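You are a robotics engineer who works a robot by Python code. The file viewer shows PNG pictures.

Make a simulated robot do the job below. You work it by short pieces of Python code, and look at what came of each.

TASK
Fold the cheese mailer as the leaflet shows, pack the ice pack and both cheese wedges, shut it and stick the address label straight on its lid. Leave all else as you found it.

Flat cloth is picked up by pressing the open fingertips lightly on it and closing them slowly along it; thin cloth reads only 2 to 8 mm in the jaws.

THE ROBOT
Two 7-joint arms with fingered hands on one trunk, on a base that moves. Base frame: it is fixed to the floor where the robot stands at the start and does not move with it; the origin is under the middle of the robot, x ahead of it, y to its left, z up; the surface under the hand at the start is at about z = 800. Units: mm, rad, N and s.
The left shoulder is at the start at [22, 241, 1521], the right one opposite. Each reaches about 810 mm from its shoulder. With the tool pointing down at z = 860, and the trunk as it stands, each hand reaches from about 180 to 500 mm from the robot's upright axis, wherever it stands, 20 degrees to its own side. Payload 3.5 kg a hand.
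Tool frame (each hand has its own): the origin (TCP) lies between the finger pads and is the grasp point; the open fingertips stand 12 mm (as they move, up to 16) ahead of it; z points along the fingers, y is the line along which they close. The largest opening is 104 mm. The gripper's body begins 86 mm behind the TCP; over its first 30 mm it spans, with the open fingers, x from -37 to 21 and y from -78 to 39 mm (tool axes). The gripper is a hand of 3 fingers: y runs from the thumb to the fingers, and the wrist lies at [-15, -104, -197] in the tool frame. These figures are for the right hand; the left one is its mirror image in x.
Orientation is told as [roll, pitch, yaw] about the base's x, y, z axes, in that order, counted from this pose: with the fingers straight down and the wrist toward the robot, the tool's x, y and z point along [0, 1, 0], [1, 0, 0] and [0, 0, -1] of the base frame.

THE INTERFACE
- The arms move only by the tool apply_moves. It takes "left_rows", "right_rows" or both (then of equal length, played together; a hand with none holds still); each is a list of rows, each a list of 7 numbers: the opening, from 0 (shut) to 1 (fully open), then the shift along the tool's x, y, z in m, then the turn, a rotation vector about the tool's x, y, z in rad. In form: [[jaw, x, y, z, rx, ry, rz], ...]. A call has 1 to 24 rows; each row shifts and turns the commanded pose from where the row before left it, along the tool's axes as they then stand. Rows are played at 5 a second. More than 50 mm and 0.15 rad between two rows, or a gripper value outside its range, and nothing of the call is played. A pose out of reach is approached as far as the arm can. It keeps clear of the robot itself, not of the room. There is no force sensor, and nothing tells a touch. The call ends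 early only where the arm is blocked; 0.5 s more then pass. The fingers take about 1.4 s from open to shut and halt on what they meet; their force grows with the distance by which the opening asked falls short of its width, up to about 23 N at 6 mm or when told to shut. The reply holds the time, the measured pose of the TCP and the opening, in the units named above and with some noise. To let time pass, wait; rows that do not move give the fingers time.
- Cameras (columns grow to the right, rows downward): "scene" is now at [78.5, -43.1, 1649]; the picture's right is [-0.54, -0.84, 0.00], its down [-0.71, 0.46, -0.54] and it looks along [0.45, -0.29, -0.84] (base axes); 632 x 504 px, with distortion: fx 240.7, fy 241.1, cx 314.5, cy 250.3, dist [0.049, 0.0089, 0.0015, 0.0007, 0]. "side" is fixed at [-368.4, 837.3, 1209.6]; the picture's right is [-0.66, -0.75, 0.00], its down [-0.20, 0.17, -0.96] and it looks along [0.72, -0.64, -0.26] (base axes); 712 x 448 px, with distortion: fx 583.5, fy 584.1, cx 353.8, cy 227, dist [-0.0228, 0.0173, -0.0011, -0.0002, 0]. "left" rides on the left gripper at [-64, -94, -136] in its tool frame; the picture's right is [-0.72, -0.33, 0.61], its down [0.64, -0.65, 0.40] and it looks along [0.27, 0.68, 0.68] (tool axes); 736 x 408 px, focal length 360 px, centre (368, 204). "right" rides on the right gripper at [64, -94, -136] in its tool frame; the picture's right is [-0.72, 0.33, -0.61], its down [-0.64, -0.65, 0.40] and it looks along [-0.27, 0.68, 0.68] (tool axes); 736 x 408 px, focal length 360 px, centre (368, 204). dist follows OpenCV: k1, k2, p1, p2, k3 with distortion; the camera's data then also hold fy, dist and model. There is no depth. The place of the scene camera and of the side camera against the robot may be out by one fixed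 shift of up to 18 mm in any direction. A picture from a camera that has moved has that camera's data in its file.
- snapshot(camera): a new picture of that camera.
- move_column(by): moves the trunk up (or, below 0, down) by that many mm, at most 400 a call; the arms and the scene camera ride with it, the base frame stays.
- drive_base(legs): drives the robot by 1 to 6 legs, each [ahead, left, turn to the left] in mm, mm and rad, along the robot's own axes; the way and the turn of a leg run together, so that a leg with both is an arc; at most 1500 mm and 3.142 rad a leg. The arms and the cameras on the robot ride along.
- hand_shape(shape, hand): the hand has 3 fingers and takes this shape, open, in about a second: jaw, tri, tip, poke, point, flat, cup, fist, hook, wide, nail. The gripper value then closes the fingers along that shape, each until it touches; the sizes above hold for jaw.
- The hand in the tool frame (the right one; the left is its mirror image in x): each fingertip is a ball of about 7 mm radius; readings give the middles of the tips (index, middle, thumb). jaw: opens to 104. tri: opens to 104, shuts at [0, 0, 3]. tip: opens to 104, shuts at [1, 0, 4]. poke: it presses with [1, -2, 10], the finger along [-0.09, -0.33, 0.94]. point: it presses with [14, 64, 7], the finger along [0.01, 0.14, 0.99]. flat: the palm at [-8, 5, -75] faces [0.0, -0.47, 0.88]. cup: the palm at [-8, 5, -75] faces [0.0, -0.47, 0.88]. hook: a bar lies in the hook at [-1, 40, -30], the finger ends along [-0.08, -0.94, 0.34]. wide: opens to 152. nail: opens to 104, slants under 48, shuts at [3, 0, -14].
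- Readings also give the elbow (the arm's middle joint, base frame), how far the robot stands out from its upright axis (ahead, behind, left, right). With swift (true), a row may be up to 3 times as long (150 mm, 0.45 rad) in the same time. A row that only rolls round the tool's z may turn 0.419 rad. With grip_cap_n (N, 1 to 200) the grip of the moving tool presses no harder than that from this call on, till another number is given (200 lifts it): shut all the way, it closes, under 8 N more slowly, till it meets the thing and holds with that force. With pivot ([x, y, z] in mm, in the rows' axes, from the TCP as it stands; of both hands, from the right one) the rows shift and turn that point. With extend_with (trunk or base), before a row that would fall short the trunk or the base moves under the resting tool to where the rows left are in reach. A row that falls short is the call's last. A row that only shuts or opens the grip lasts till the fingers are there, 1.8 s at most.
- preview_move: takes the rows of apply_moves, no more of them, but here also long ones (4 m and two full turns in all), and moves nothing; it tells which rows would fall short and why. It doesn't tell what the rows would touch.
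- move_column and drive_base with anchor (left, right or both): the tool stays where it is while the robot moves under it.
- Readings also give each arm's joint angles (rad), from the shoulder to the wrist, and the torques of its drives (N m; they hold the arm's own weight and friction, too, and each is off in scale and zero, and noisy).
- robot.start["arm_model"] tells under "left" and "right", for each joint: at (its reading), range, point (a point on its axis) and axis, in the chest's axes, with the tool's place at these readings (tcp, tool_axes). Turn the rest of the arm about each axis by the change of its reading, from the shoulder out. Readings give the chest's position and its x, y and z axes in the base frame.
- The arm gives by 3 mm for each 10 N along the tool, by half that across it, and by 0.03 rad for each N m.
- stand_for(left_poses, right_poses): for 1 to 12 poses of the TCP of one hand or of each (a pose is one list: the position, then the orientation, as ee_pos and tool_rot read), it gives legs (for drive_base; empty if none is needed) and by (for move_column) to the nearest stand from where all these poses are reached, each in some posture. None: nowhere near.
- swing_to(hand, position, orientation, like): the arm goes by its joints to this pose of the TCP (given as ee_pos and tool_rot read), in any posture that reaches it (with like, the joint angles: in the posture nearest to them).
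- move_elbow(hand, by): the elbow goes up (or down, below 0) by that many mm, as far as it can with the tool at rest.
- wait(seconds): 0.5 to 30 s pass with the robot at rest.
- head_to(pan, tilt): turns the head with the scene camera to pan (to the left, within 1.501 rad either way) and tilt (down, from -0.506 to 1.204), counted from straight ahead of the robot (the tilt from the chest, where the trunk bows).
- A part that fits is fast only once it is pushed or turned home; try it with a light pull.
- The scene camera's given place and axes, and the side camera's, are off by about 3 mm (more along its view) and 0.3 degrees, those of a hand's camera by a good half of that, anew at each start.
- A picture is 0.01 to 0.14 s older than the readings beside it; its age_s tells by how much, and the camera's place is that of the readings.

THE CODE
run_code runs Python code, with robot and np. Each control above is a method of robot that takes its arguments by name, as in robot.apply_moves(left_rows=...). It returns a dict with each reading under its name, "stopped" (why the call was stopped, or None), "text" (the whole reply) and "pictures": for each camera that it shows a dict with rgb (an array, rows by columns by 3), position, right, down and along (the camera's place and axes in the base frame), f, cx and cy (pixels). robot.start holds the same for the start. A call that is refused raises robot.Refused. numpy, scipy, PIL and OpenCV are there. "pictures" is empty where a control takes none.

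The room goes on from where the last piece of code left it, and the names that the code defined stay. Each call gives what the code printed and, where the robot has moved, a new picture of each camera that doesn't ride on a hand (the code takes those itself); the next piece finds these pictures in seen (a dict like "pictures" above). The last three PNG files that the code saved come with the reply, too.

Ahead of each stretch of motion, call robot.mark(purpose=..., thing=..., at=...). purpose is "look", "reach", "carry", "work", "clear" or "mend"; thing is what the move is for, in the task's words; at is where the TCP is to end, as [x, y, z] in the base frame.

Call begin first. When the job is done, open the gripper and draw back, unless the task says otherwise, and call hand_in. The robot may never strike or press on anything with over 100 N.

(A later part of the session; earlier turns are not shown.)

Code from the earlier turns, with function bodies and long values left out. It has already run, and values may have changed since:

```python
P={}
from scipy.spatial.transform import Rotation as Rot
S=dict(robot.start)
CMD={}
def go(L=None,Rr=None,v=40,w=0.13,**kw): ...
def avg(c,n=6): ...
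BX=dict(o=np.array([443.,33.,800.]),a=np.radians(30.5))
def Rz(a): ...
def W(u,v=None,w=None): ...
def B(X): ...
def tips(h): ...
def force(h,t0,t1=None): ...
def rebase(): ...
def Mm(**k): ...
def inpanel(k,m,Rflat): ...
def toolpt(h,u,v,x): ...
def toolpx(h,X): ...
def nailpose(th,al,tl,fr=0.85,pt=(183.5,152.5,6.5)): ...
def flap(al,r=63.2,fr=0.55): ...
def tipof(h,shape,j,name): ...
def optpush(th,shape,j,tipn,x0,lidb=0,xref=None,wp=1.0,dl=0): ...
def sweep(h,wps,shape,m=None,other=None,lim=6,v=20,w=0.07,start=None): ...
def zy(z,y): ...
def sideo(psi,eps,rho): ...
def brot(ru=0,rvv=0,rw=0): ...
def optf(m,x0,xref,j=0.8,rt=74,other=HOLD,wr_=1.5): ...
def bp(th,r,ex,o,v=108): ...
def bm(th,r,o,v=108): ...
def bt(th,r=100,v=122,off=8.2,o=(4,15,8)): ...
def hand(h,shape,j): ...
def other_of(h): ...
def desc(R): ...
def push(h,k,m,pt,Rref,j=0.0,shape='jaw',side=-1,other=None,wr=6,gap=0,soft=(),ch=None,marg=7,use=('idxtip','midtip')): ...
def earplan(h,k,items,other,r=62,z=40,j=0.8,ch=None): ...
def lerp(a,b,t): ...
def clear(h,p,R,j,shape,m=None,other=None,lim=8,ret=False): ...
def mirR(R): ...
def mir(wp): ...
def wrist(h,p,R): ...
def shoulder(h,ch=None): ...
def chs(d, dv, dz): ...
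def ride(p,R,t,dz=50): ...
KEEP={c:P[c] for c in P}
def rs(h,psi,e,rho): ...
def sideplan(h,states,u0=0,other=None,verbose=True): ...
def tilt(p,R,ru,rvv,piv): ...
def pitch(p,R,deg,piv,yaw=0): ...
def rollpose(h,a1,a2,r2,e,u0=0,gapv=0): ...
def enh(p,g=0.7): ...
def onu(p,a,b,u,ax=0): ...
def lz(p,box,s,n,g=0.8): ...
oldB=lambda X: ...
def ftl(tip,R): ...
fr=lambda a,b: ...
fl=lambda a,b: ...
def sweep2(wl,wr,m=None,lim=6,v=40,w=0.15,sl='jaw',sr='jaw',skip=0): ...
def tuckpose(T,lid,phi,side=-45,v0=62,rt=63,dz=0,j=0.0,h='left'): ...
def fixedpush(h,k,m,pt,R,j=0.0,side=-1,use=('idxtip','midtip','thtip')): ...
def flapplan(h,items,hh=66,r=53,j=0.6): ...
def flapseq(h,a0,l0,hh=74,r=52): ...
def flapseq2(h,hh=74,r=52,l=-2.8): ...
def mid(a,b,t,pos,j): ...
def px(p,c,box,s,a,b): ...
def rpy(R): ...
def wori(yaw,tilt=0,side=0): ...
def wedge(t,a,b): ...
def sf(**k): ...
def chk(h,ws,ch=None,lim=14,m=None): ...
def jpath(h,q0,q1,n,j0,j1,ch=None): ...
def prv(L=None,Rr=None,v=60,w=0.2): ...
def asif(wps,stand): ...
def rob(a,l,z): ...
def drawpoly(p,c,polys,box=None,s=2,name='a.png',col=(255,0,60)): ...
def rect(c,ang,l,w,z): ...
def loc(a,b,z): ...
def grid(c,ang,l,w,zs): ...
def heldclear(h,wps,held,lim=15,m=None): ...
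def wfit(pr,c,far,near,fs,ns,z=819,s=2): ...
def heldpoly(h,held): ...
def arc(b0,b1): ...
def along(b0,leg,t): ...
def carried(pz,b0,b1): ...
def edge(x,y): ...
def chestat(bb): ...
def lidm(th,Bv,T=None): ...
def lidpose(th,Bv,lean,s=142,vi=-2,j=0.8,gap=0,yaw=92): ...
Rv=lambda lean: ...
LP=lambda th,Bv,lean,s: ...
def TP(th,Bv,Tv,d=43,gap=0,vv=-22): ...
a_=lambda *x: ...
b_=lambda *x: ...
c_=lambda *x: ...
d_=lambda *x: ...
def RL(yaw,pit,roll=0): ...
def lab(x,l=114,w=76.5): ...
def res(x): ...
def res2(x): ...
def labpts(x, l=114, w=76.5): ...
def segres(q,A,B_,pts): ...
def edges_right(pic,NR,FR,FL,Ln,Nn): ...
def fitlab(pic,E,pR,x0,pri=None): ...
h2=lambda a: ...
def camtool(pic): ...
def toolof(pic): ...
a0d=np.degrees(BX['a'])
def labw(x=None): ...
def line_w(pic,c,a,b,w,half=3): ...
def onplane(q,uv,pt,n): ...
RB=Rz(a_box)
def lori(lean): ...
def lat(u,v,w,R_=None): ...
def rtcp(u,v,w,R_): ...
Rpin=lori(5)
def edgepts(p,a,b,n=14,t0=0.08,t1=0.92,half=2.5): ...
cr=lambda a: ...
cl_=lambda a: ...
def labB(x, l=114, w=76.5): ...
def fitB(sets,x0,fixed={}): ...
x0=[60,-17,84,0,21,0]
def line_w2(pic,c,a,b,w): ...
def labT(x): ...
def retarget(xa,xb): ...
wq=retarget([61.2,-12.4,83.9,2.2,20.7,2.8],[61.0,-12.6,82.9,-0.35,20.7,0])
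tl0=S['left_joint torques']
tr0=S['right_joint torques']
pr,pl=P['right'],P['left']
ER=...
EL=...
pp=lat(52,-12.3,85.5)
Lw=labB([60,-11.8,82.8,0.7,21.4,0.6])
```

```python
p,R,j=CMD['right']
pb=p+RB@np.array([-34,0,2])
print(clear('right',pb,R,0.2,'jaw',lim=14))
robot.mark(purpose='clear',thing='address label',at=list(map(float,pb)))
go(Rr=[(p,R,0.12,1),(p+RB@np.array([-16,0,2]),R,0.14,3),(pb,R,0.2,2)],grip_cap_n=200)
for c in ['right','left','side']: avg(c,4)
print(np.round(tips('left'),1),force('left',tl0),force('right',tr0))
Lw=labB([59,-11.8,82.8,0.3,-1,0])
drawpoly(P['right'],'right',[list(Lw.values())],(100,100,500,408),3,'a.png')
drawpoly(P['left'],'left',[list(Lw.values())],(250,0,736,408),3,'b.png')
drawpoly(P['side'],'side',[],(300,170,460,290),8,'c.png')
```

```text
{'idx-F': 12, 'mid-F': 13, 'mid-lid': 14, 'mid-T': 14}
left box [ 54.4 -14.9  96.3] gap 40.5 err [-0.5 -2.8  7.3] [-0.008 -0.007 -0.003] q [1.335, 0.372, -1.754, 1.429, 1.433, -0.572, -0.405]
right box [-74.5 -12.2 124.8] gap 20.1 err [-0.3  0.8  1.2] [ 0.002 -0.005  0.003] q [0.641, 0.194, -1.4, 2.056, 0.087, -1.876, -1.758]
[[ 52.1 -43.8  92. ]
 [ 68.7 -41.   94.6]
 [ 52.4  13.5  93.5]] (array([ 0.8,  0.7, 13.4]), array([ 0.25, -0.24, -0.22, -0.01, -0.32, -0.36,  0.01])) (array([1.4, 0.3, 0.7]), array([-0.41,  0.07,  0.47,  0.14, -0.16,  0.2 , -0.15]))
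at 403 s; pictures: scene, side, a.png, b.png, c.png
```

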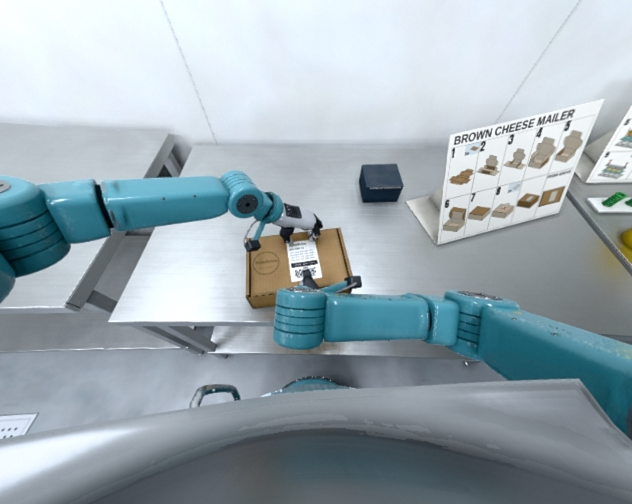

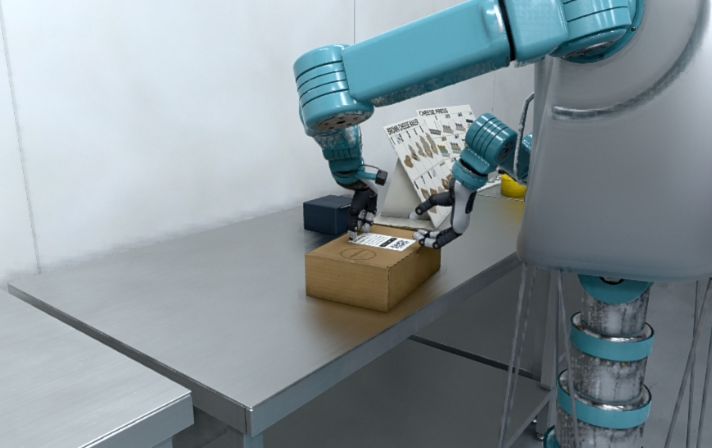

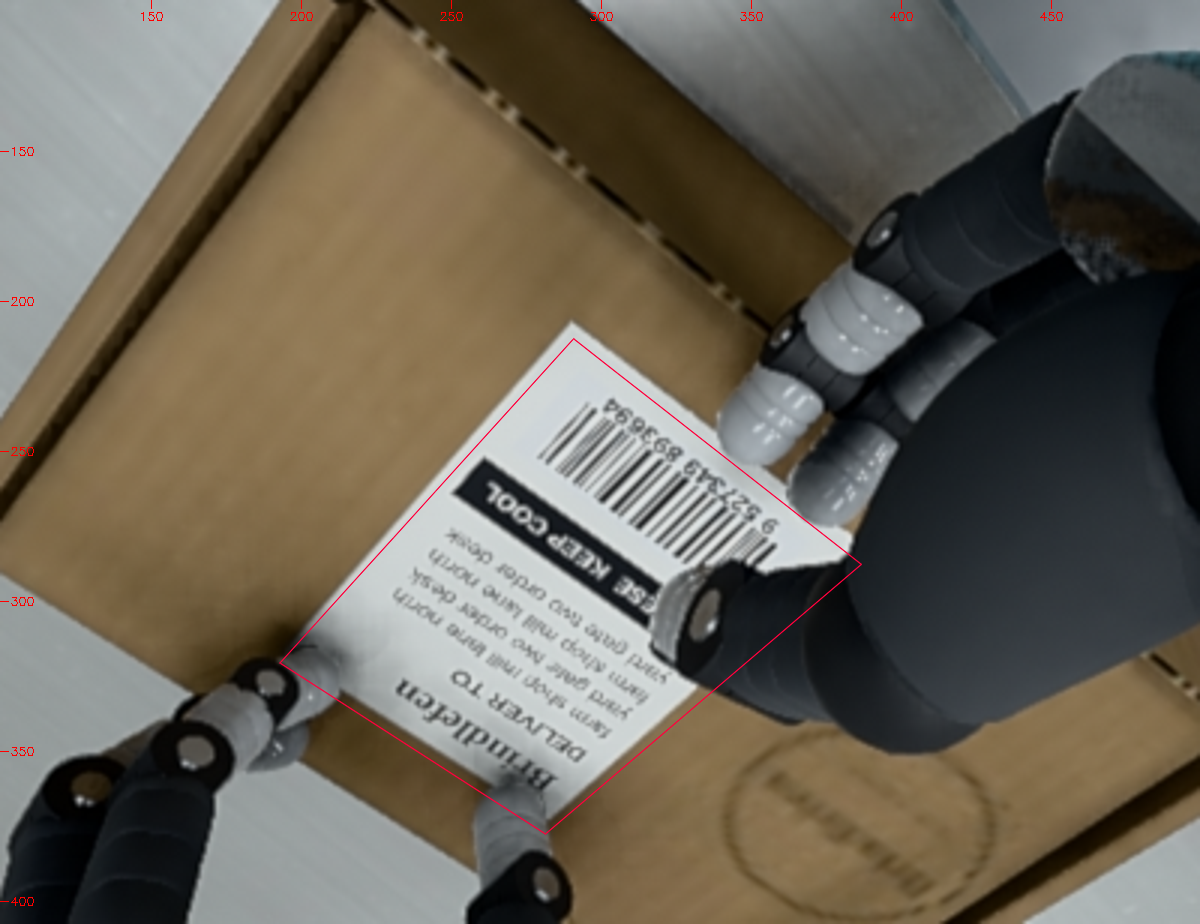

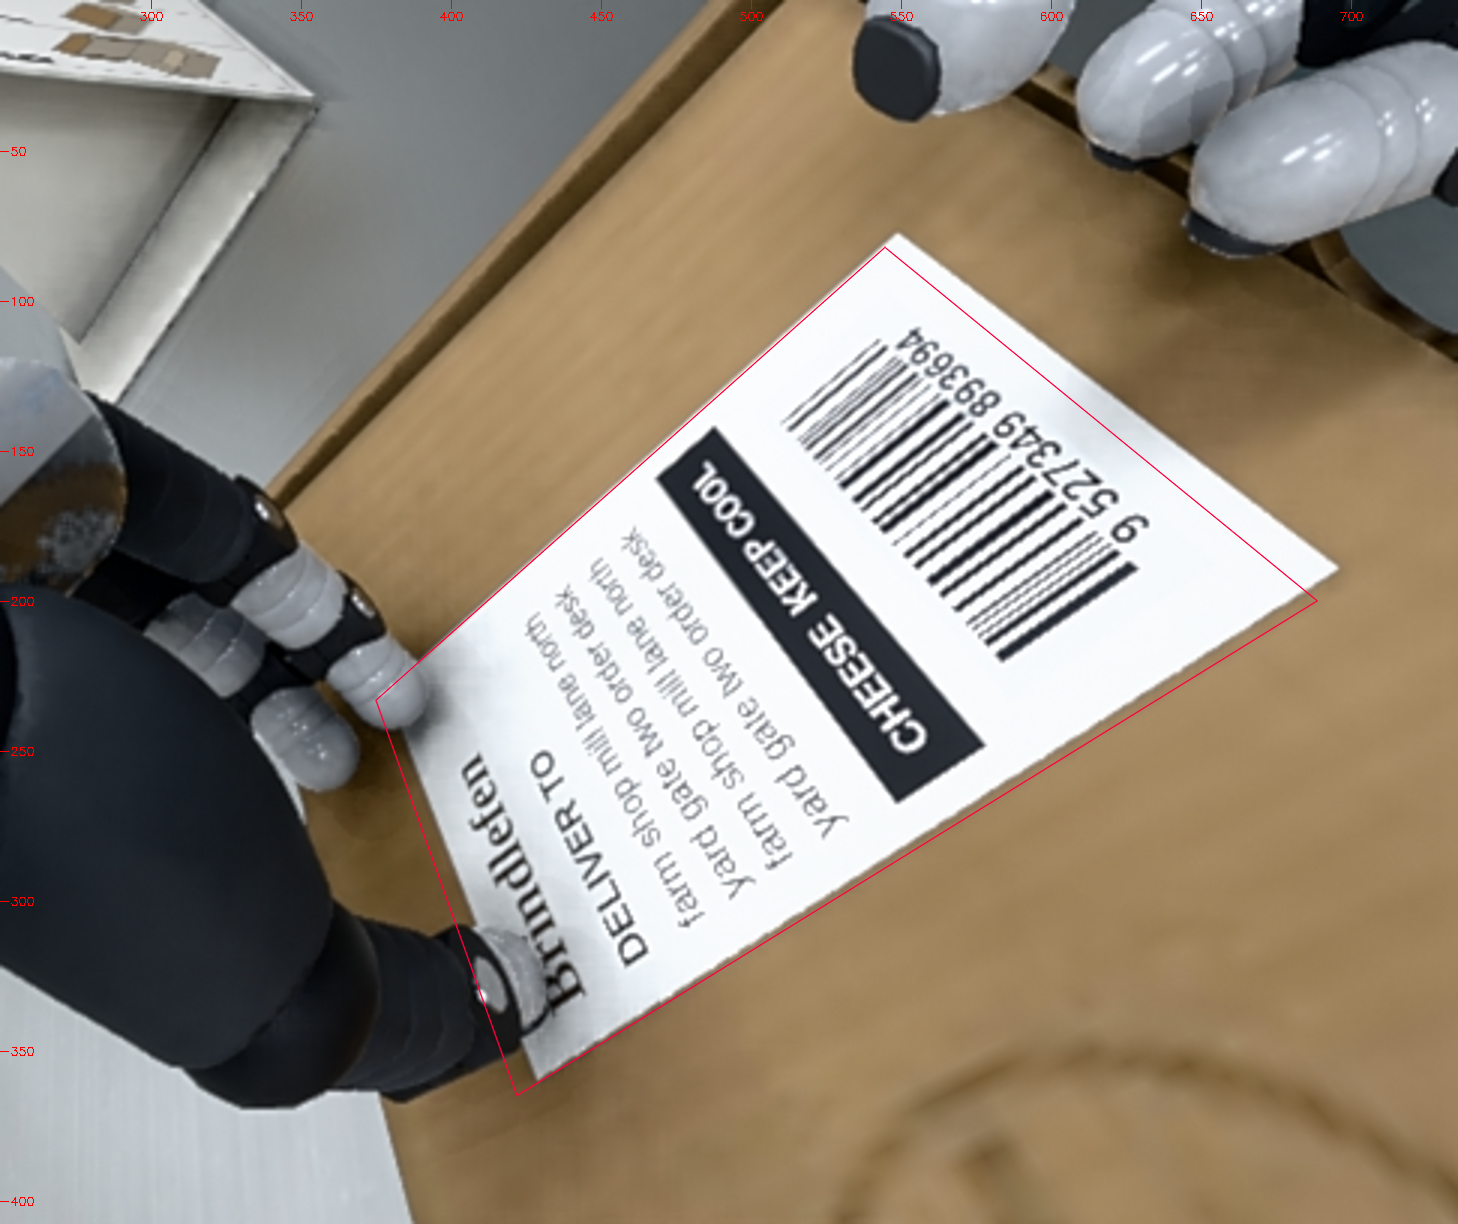

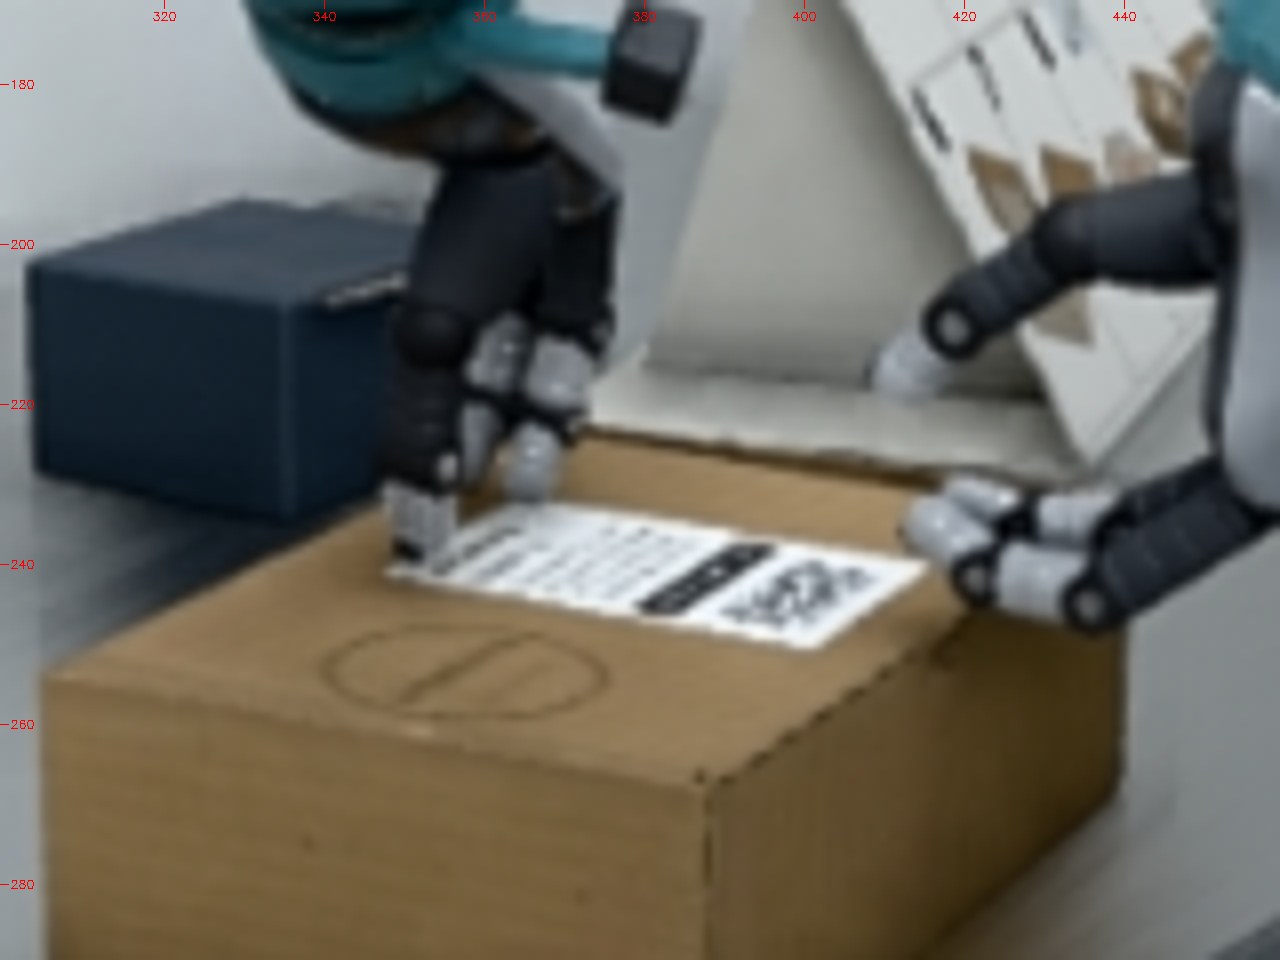

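```python
pr,pl=P['right'],P['left']
cr2=lambda a:np.array(a)/3+[100,100]-.5
ER=[('NR','FR',edgepts(pr,cr2((571,321)),cr2((310,620)))),('FR','FL',edgepts(pr,cr2((348,690)),cr2((488,782)))),('FL','NL',edgepts(pr,cr2((550,820)),cr2((692,690)))),('NR','NL',edgepts(pr,cr2((571,321)),cr2((715,428)),n=8))]
EL=[('NR','FR',edgepts(pl,cl_((897,234)),cl_((450,630)))),('FR','FL',edgepts(pl,cl_((412,760)),cl_((474,918)))),('FL','NL',edgepts(pl,cl_((538,1080)),cl_((1338,568)))),('NR','NL',edgepts(pl,cl_((1338,568)),cl_((897,234))))]
x0=[57,-13,83,0,-1,0]
print('R',fitB([(pr,'right',ER)],x0));print('L',fitB([(pl,'left',EL)],x0));print('both',fitB([(pr,'right',ER),(pl,'left',EL)],x0))
print('R hinge',line_w2(pr,'right',cr2((5,573)),cr2((180,688)),84),line_w2(pr,'right',cr2((310,768)),cr2((470,870)),84))
print('R right wall',line_w2(pr,'right',cr2((5,410)),cr2((275,8)),85))
Rout=RL(a0d-4,32)
rout=[(W(-100,-90,165),RL(a0d-1,28),0.5),(W(-95,-235,200),Rout,0.9)]
chk('right',rout)
Rfl=lori(1.0)
chk('left',[(lat(0,-13,100,Rfl),Rfl,0.38),(lat(-46,-13,100,Rfl),Rfl,0.38),(lat(-40,90,170,Rfl),Rfl,0.7),(lat(-40,210,200,Rfl),Rfl,0.9)])
```

```text
R (array([ 57.67, -12.65,  80.72,   0.93,  -1.74,  -0.27]), np.float64(0.05))
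L (array([ 55.68, -12.26,  82.26,   1.09,  -1.53,   0.12]), np.float64(0.08))
both (array([ 55.67, -12.51,  82.18,   1.11,  -1.74,  -0.32]), np.float64(0.62))
R hinge (array([ 81.9, -86.3,  84. ]), np.float64(-0.14), np.float64(0.03)) (array([82.1, -4. , 84. ]), np.float64(-0.31), np.float64(0.04))
R right wall (array([ -20.3, -125.9,   85. ]), np.float64(-0.39), np.float64(0.02))
right 2 [-100.  -90.  165.] [ 0.73  0.46 -1.34  2.4   0.34 -1.95 -1.69] 0 0.0 {}
right 4 [ -98. -163.  182.] [ 0.77  0.69 -1.22  2.47  0.56 -1.88 -1.73] 10 0.04 {}
right 5 [ -96. -199.  191.] [ 0.83  0.84 -1.17  2.47  0.71 -1.79 -1.76] 16 0.06 {}
right 6 [ -95. -235.  200.] [ 0.88  1.01 -1.13  2.47  0.85 -1.67 -1.82] 18 0.07 {}
left 1 [  3. -13. 103.] [ 1.35  0.42 -1.79  1.62  1.32 -0.61 -0.18] 0 0.0 {'idxtip-lid': 8, 'thtip-lid': 9, 'midtip-lid': 9}
left 3 [-43. -13. 103.] [ 1.33  0.46 -1.8   1.81  1.08 -0.64  0.07] 0 0.0 {'idxtip-lid': 8, 'thtip-lid': 9, 'midtip-lid': 9}
left 7 [-37.  90. 173.] [ 1.52  0.82 -1.81  2.05  1.38 -0.67 -0.18] 0 0.0 {}
left 11 [-37. 210. 203.] [ 1.58  1.21 -1.78  2.1   1.76 -0.77 -0.69] 0 0.0 {}
at 403 s; pictures: none, as the robot has not moved
```

```python
Rout=RL(a0d+2,30)
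rout=[(W(-78,-80,165),RL(a0d,27),0.5),(W(-35,-235,195),Rout,0.9)]
chk('right',rout)
Rfl=lori(3.0)
pm=lat(-4,-11.5,81.5,Rfl)
robot.mark(purpose='work',thing='address label',at=list(map(float,pm)))
go(L=[(lat(50,-12,101,Rfl),Rfl,0.38,2),(lat(0,-12,102,Rfl),Rfl,0.38,2),(lat(-4,-12,93,Rfl),Rfl,0.38,1),(pm,Rfl,0.38,3),(pm,Rfl,0.38,2)],Rr=rout)
for c in ['left','side']: avg(c,4)
print(np.round(tips('left'),1),force('left',tl0))
Lw=labB([55.7,-12.3,82.2,1.1,-1.6,0])
drawpoly(P['left'],'left',[list(Lw.values())],None,2,'b.png')
drawpoly(P['side'],'side',[],(300,170,460,290),8,'c.png')
```

```text
right 1 [-78. -80. 165.] [ 0.66  0.41 -1.24  2.33  0.29 -1.94 -1.83] 0 0.0 {}
right 6 [ -35. -235.  195.] [ 0.67  0.96 -0.88  2.39  0.74 -1.6  -2.11] 0 0.0 {}
left box [ -1.7 -13.6  93.6] gap 37.2 err [-0.7 -2.4  8.7] [-0.004 -0.004 -0.005] q [1.339, 0.428, -1.806, 1.651, 1.208, -0.578, -0.11]
right box [ -35.  -234.5  194.6] gap 95.4 err [ 0.   0.5 -0.4] [ 0.002 -0.003  0.003] q [0.649, 0.946, -0.866, 2.389, 0.726, -1.614, -2.119]
[[ -4.  -39.8  88.6]
 [ 12.  -37.4  91. ]
 [ -3.7  10.6  91.2]] (array([ 0.6,  0.2, 16.9]), array([-0.51,  0.19,  0.61,  0.14, -0.53, -0.3 , -0.09]))
at 406 s; pictures: scene, side, b.png, c.png
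```

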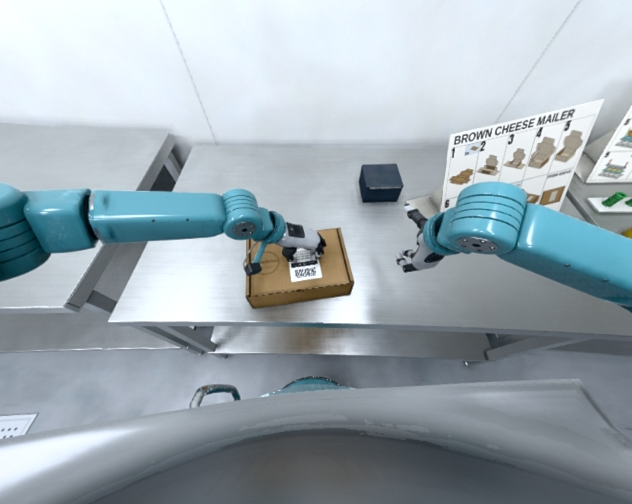

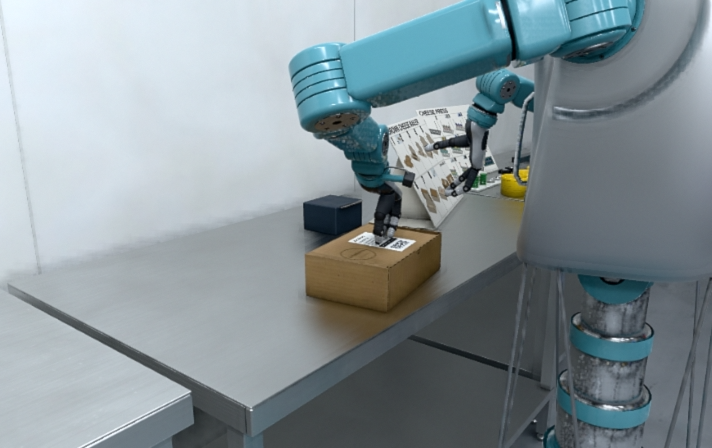

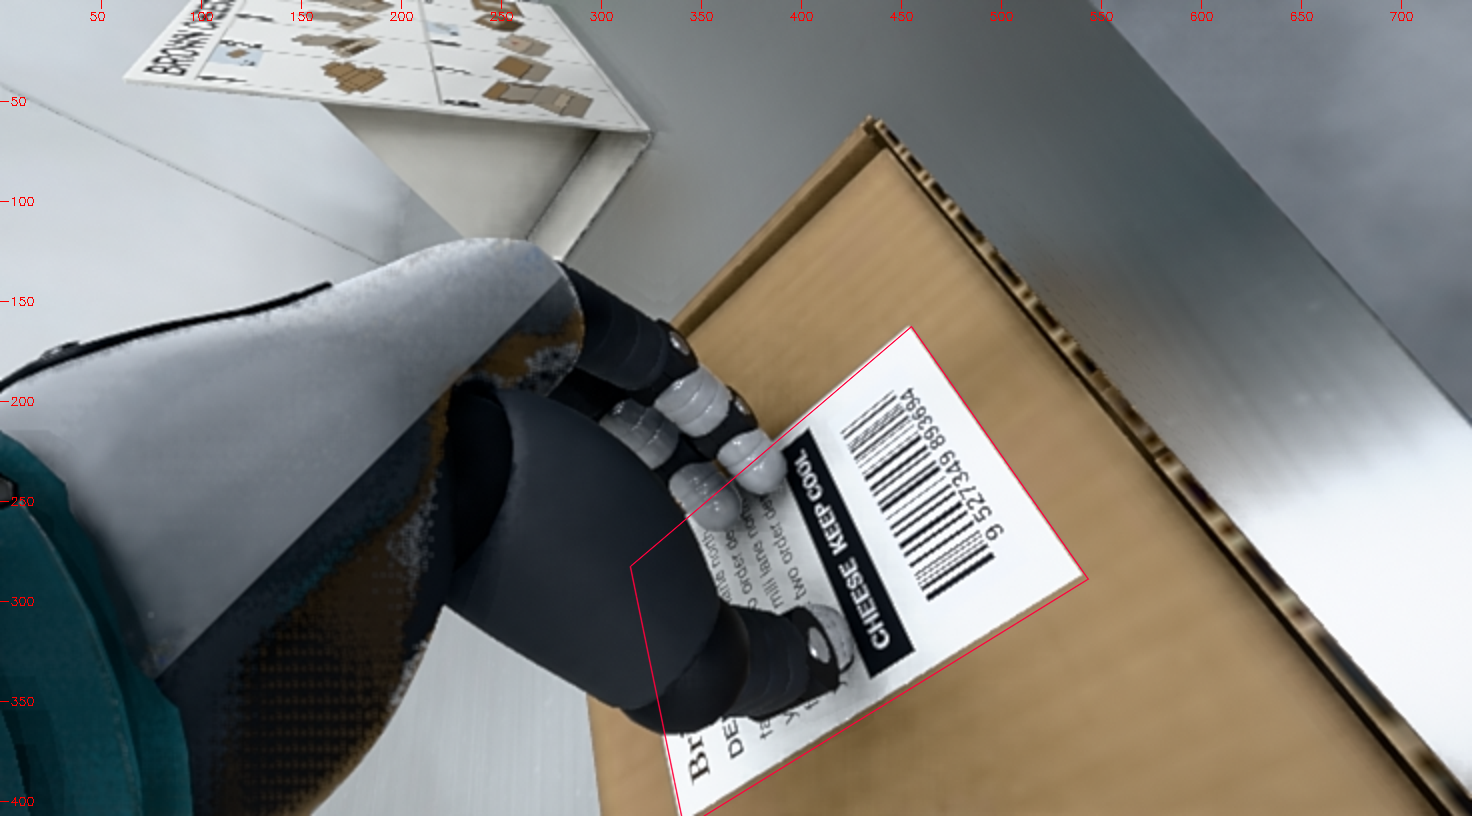

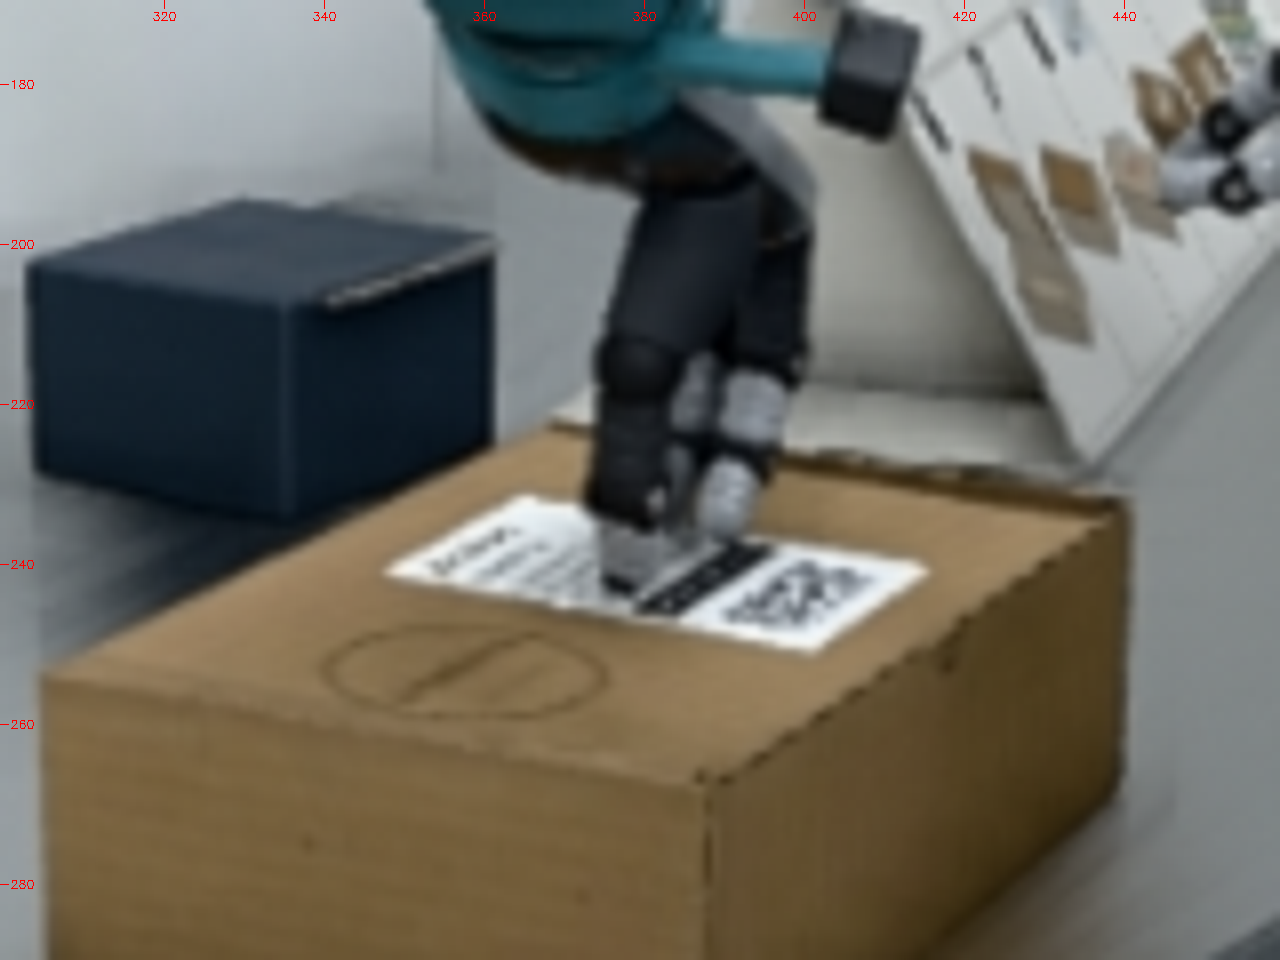

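```python
pn=lat(-46,-12,80.5,Rfl)
robot.mark(purpose='work',thing='address label',at=list(map(float,pn)))
go(L=[(lat(-6,-12,99,Rfl),Rfl,0.38,2),(lat(-42,-12,100,Rfl),Rfl,0.38,2),(lat(-46,-12.5,92,Rfl),Rfl,0.38,1),(pn,Rfl,0.38,3),(pn,Rfl,0.38,2)])
for c in ['left','side']: avg(c,4)
print(np.round(tips('left'),1),force('left',tl0))
drawpoly(P['left'],'left',[list(Lw.values())],None,2,'b.png')
drawpoly(P['side'],'side',[],(300,170,460,290),8,'c.png')
```

```text
left box [-43.6 -12.6  92.9] gap 40.3 err [-0.5 -0.9  9. ] [-0.001 -0.003 -0.006] q [1.297, 0.464, -1.801, 1.815, 0.977, -0.639, 0.11]
right box [ -34.4 -234.2  194.5] gap 95.4 err [ 0.6  0.8 -0.5] [ 0.002 -0.002  0.002] q [0.651, 0.946, -0.866, 2.388, 0.728, -1.613, -2.121]
[[-46.1 -38.9  88.5]
 [-30.7 -37.5  91.3]
 [-45.7  17.7  89.2]] (array([ 3.6,  0.5, 17.6]), array([-1.27,  0.73,  1.21,  0.27, -0.72,  0.15, -0.18]))
at 408 s; pictures: scene, side, b.png, c.png
```

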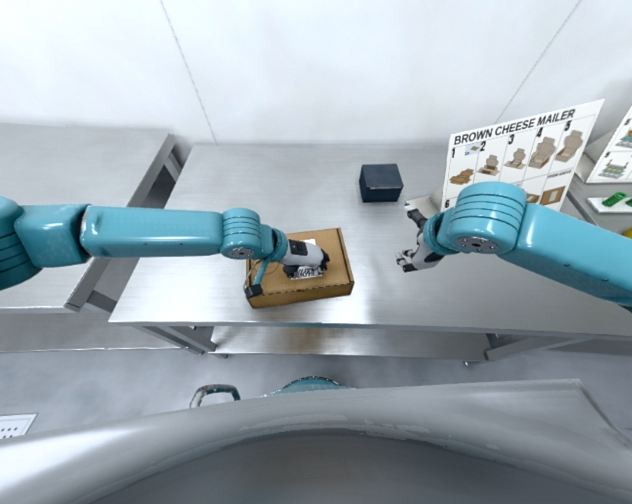

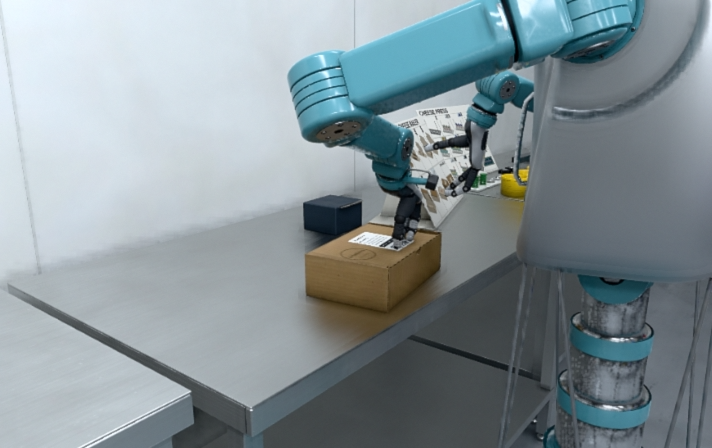

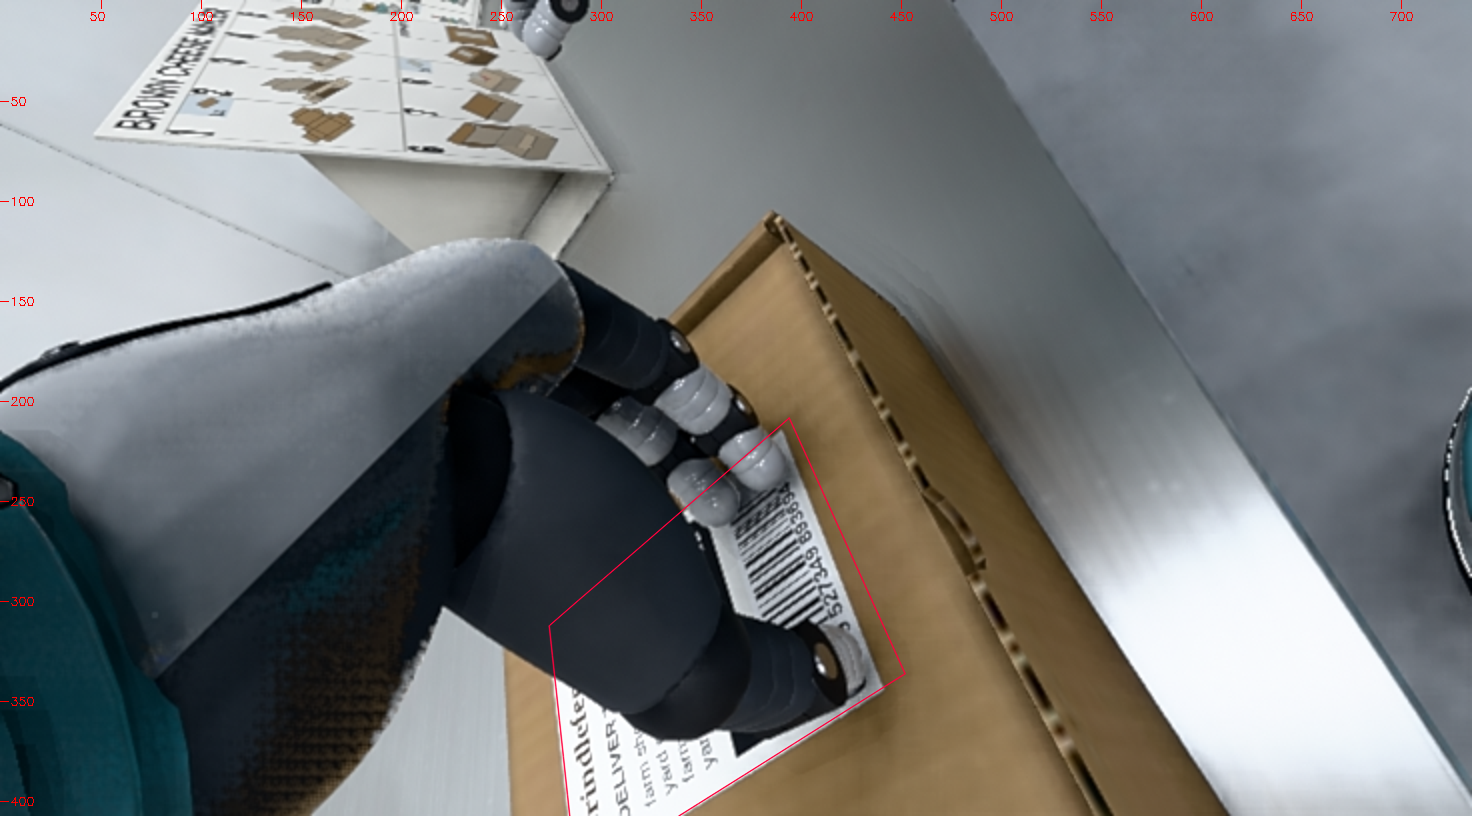

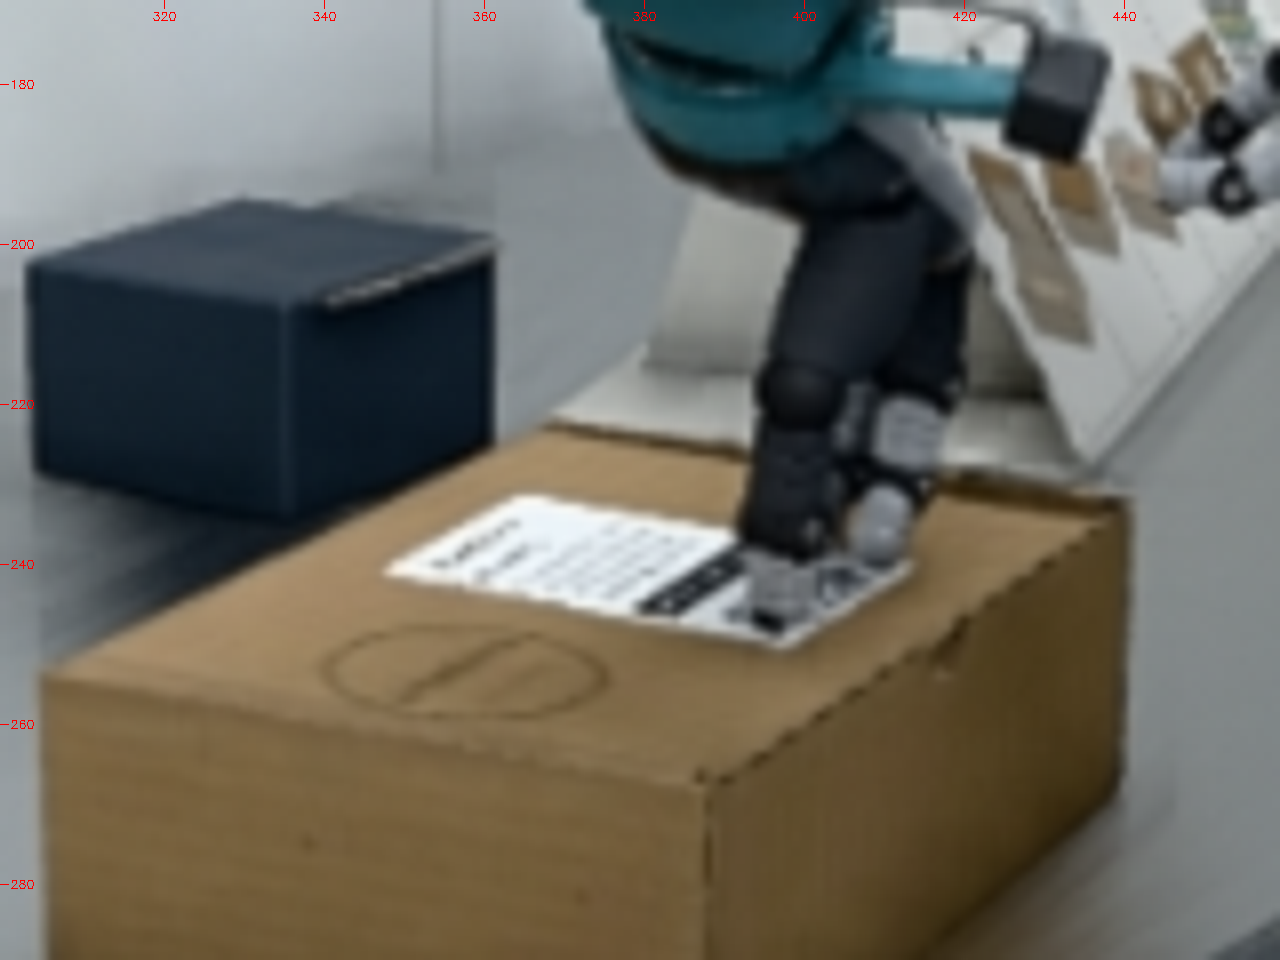

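```python
KEEP['side_mid']=P['side']
ps_=lat(-32,-12,86.8,Rfl)
robot.mark(purpose='work',thing='address label',at=list(map(float,ps_)))
go(L=[(lat(-46,-12,86.3,Rfl),Rfl,0.38,2),(ps_,Rfl,0.38,4)])
for c in ['left','side']: avg(c,4)
print(np.round(tips('left'),1),force('left',tl0))
drawpoly(P['left'],'left',[list(Lw.values())],None,2,'b.png')
drawpoly(P['side'],'side',[],(300,170,460,290),8,'c.png')
```

```text
left box [-32.5 -11.4  93. ] gap 40.4 err [-3.4  0.4  2.8] [-0.004 -0.001 -0.004] q [1.316, 0.459, -1.806, 1.773, 1.051, -0.616, 0.047]
right box [ -34.  -234.5  194.5] gap 95.4 err [ 1.   0.5 -0.5] [ 0.002 -0.002  0.003] q [0.651, 0.946, -0.864, 2.388, 0.728, -1.614, -2.121]
[[-35.5 -40.   88.7]
 [-19.6 -36.2  91.4]
 [-35.   16.5  90.2]] (array([ 0.1, -0.2,  4.8]), array([-0.45,  0.22,  0.44,  0.16, -0.48, -0.09, -0.03]))
at 410 s; pictures: scene, side, b.png, c.png
```

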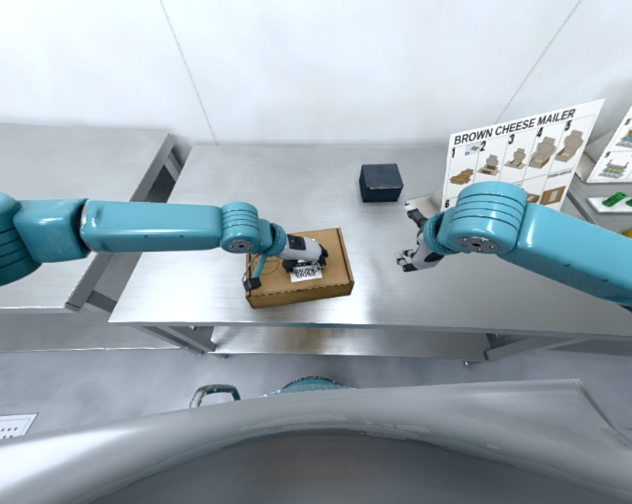

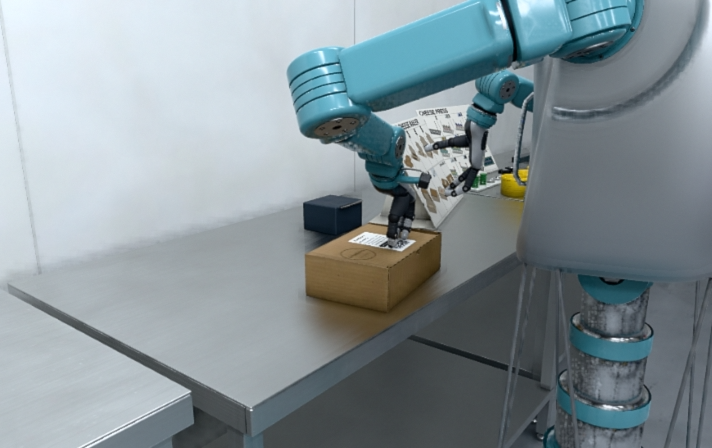

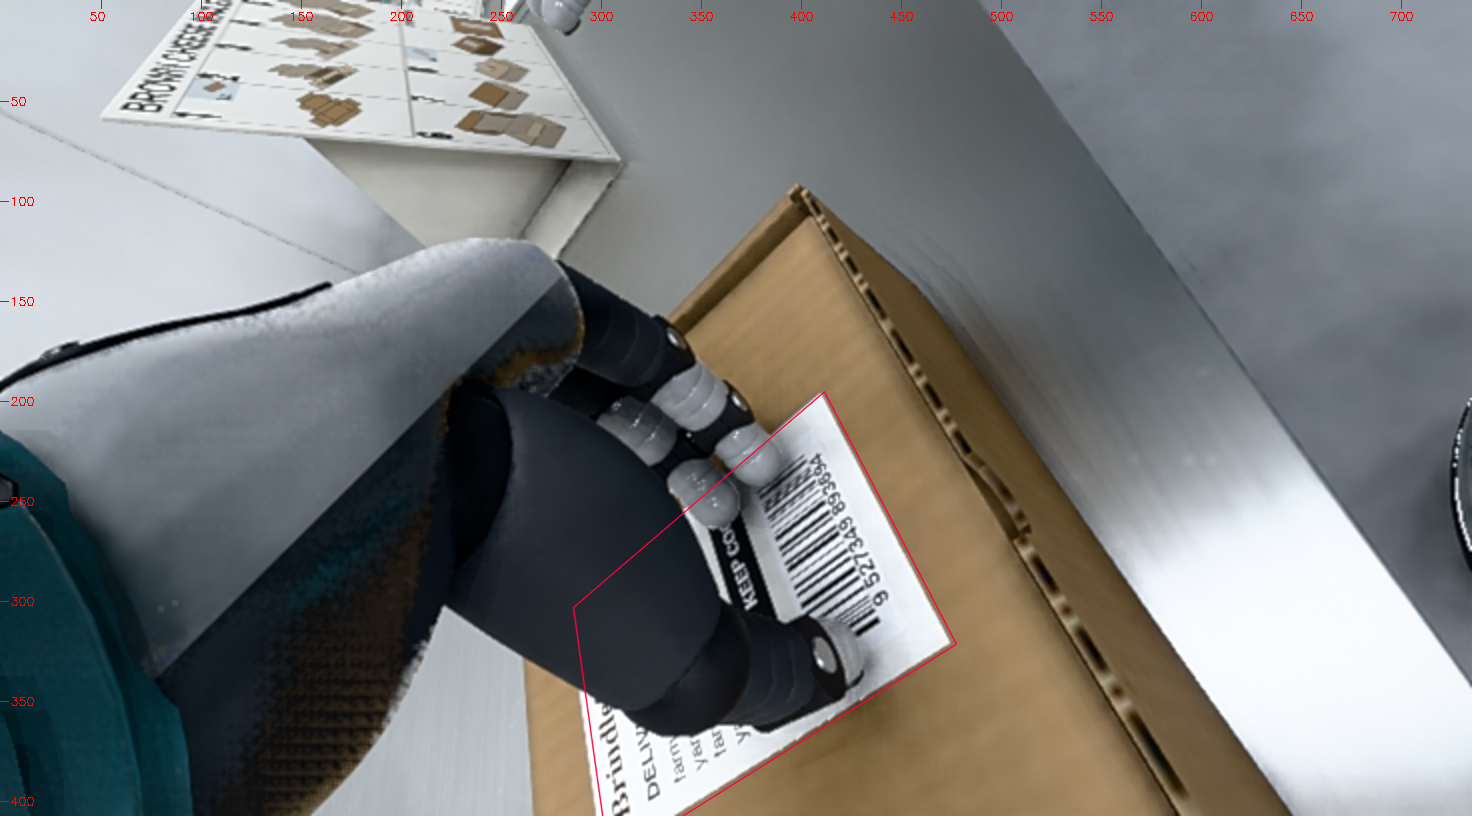

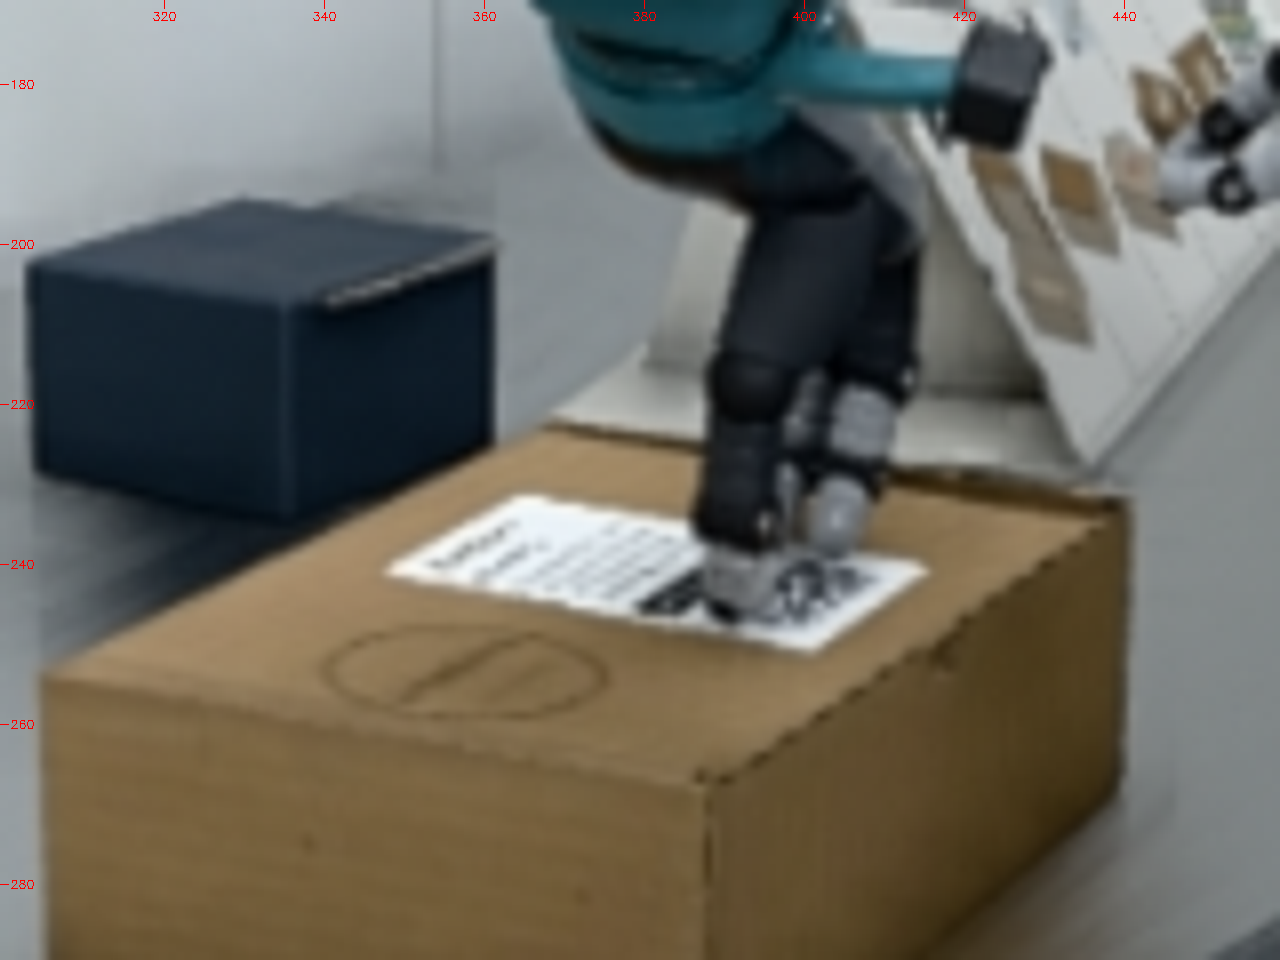

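```python
pe=lat(-40,215,200,Rfl)
robot.mark(purpose='clear',thing='address label',at=list(map(float,pe)))
go(L=[(lat(-32,-10,110,Rfl),Rfl,0.38,2),(lat(-36,70,170,Rfl),Rfl,0.65),(pe,Rfl,0.95)])
for c in ['left','right','side','scene']: avg(c,6)
drawpoly(P['left'],'left',[],None,2,'a.png')
drawpoly(P['scene'],'scene',[],(230,200,380,330),8,'b.png')
drawpoly(P['side'],'side',[],(290,180,460,320),8,'c.png')
```

```text
left box [-38.4 216.  203.4] gap 96.1 err [-1.3  0.7 -0. ] [-0.003 -0.003 -0.005] q [1.56, 1.243, -1.768, 2.131, 1.726, -0.749, -0.709]
right box [ -33.6 -234.8  195. ] gap 95.4 err [1.4 0.2 0. ] [ 0.002 -0.002  0.003] q [0.648, 0.946, -0.867, 2.384, 0.724, -1.609, -2.122]
at 412 s; pictures: scene, side, a.png, b.png, c.png
```

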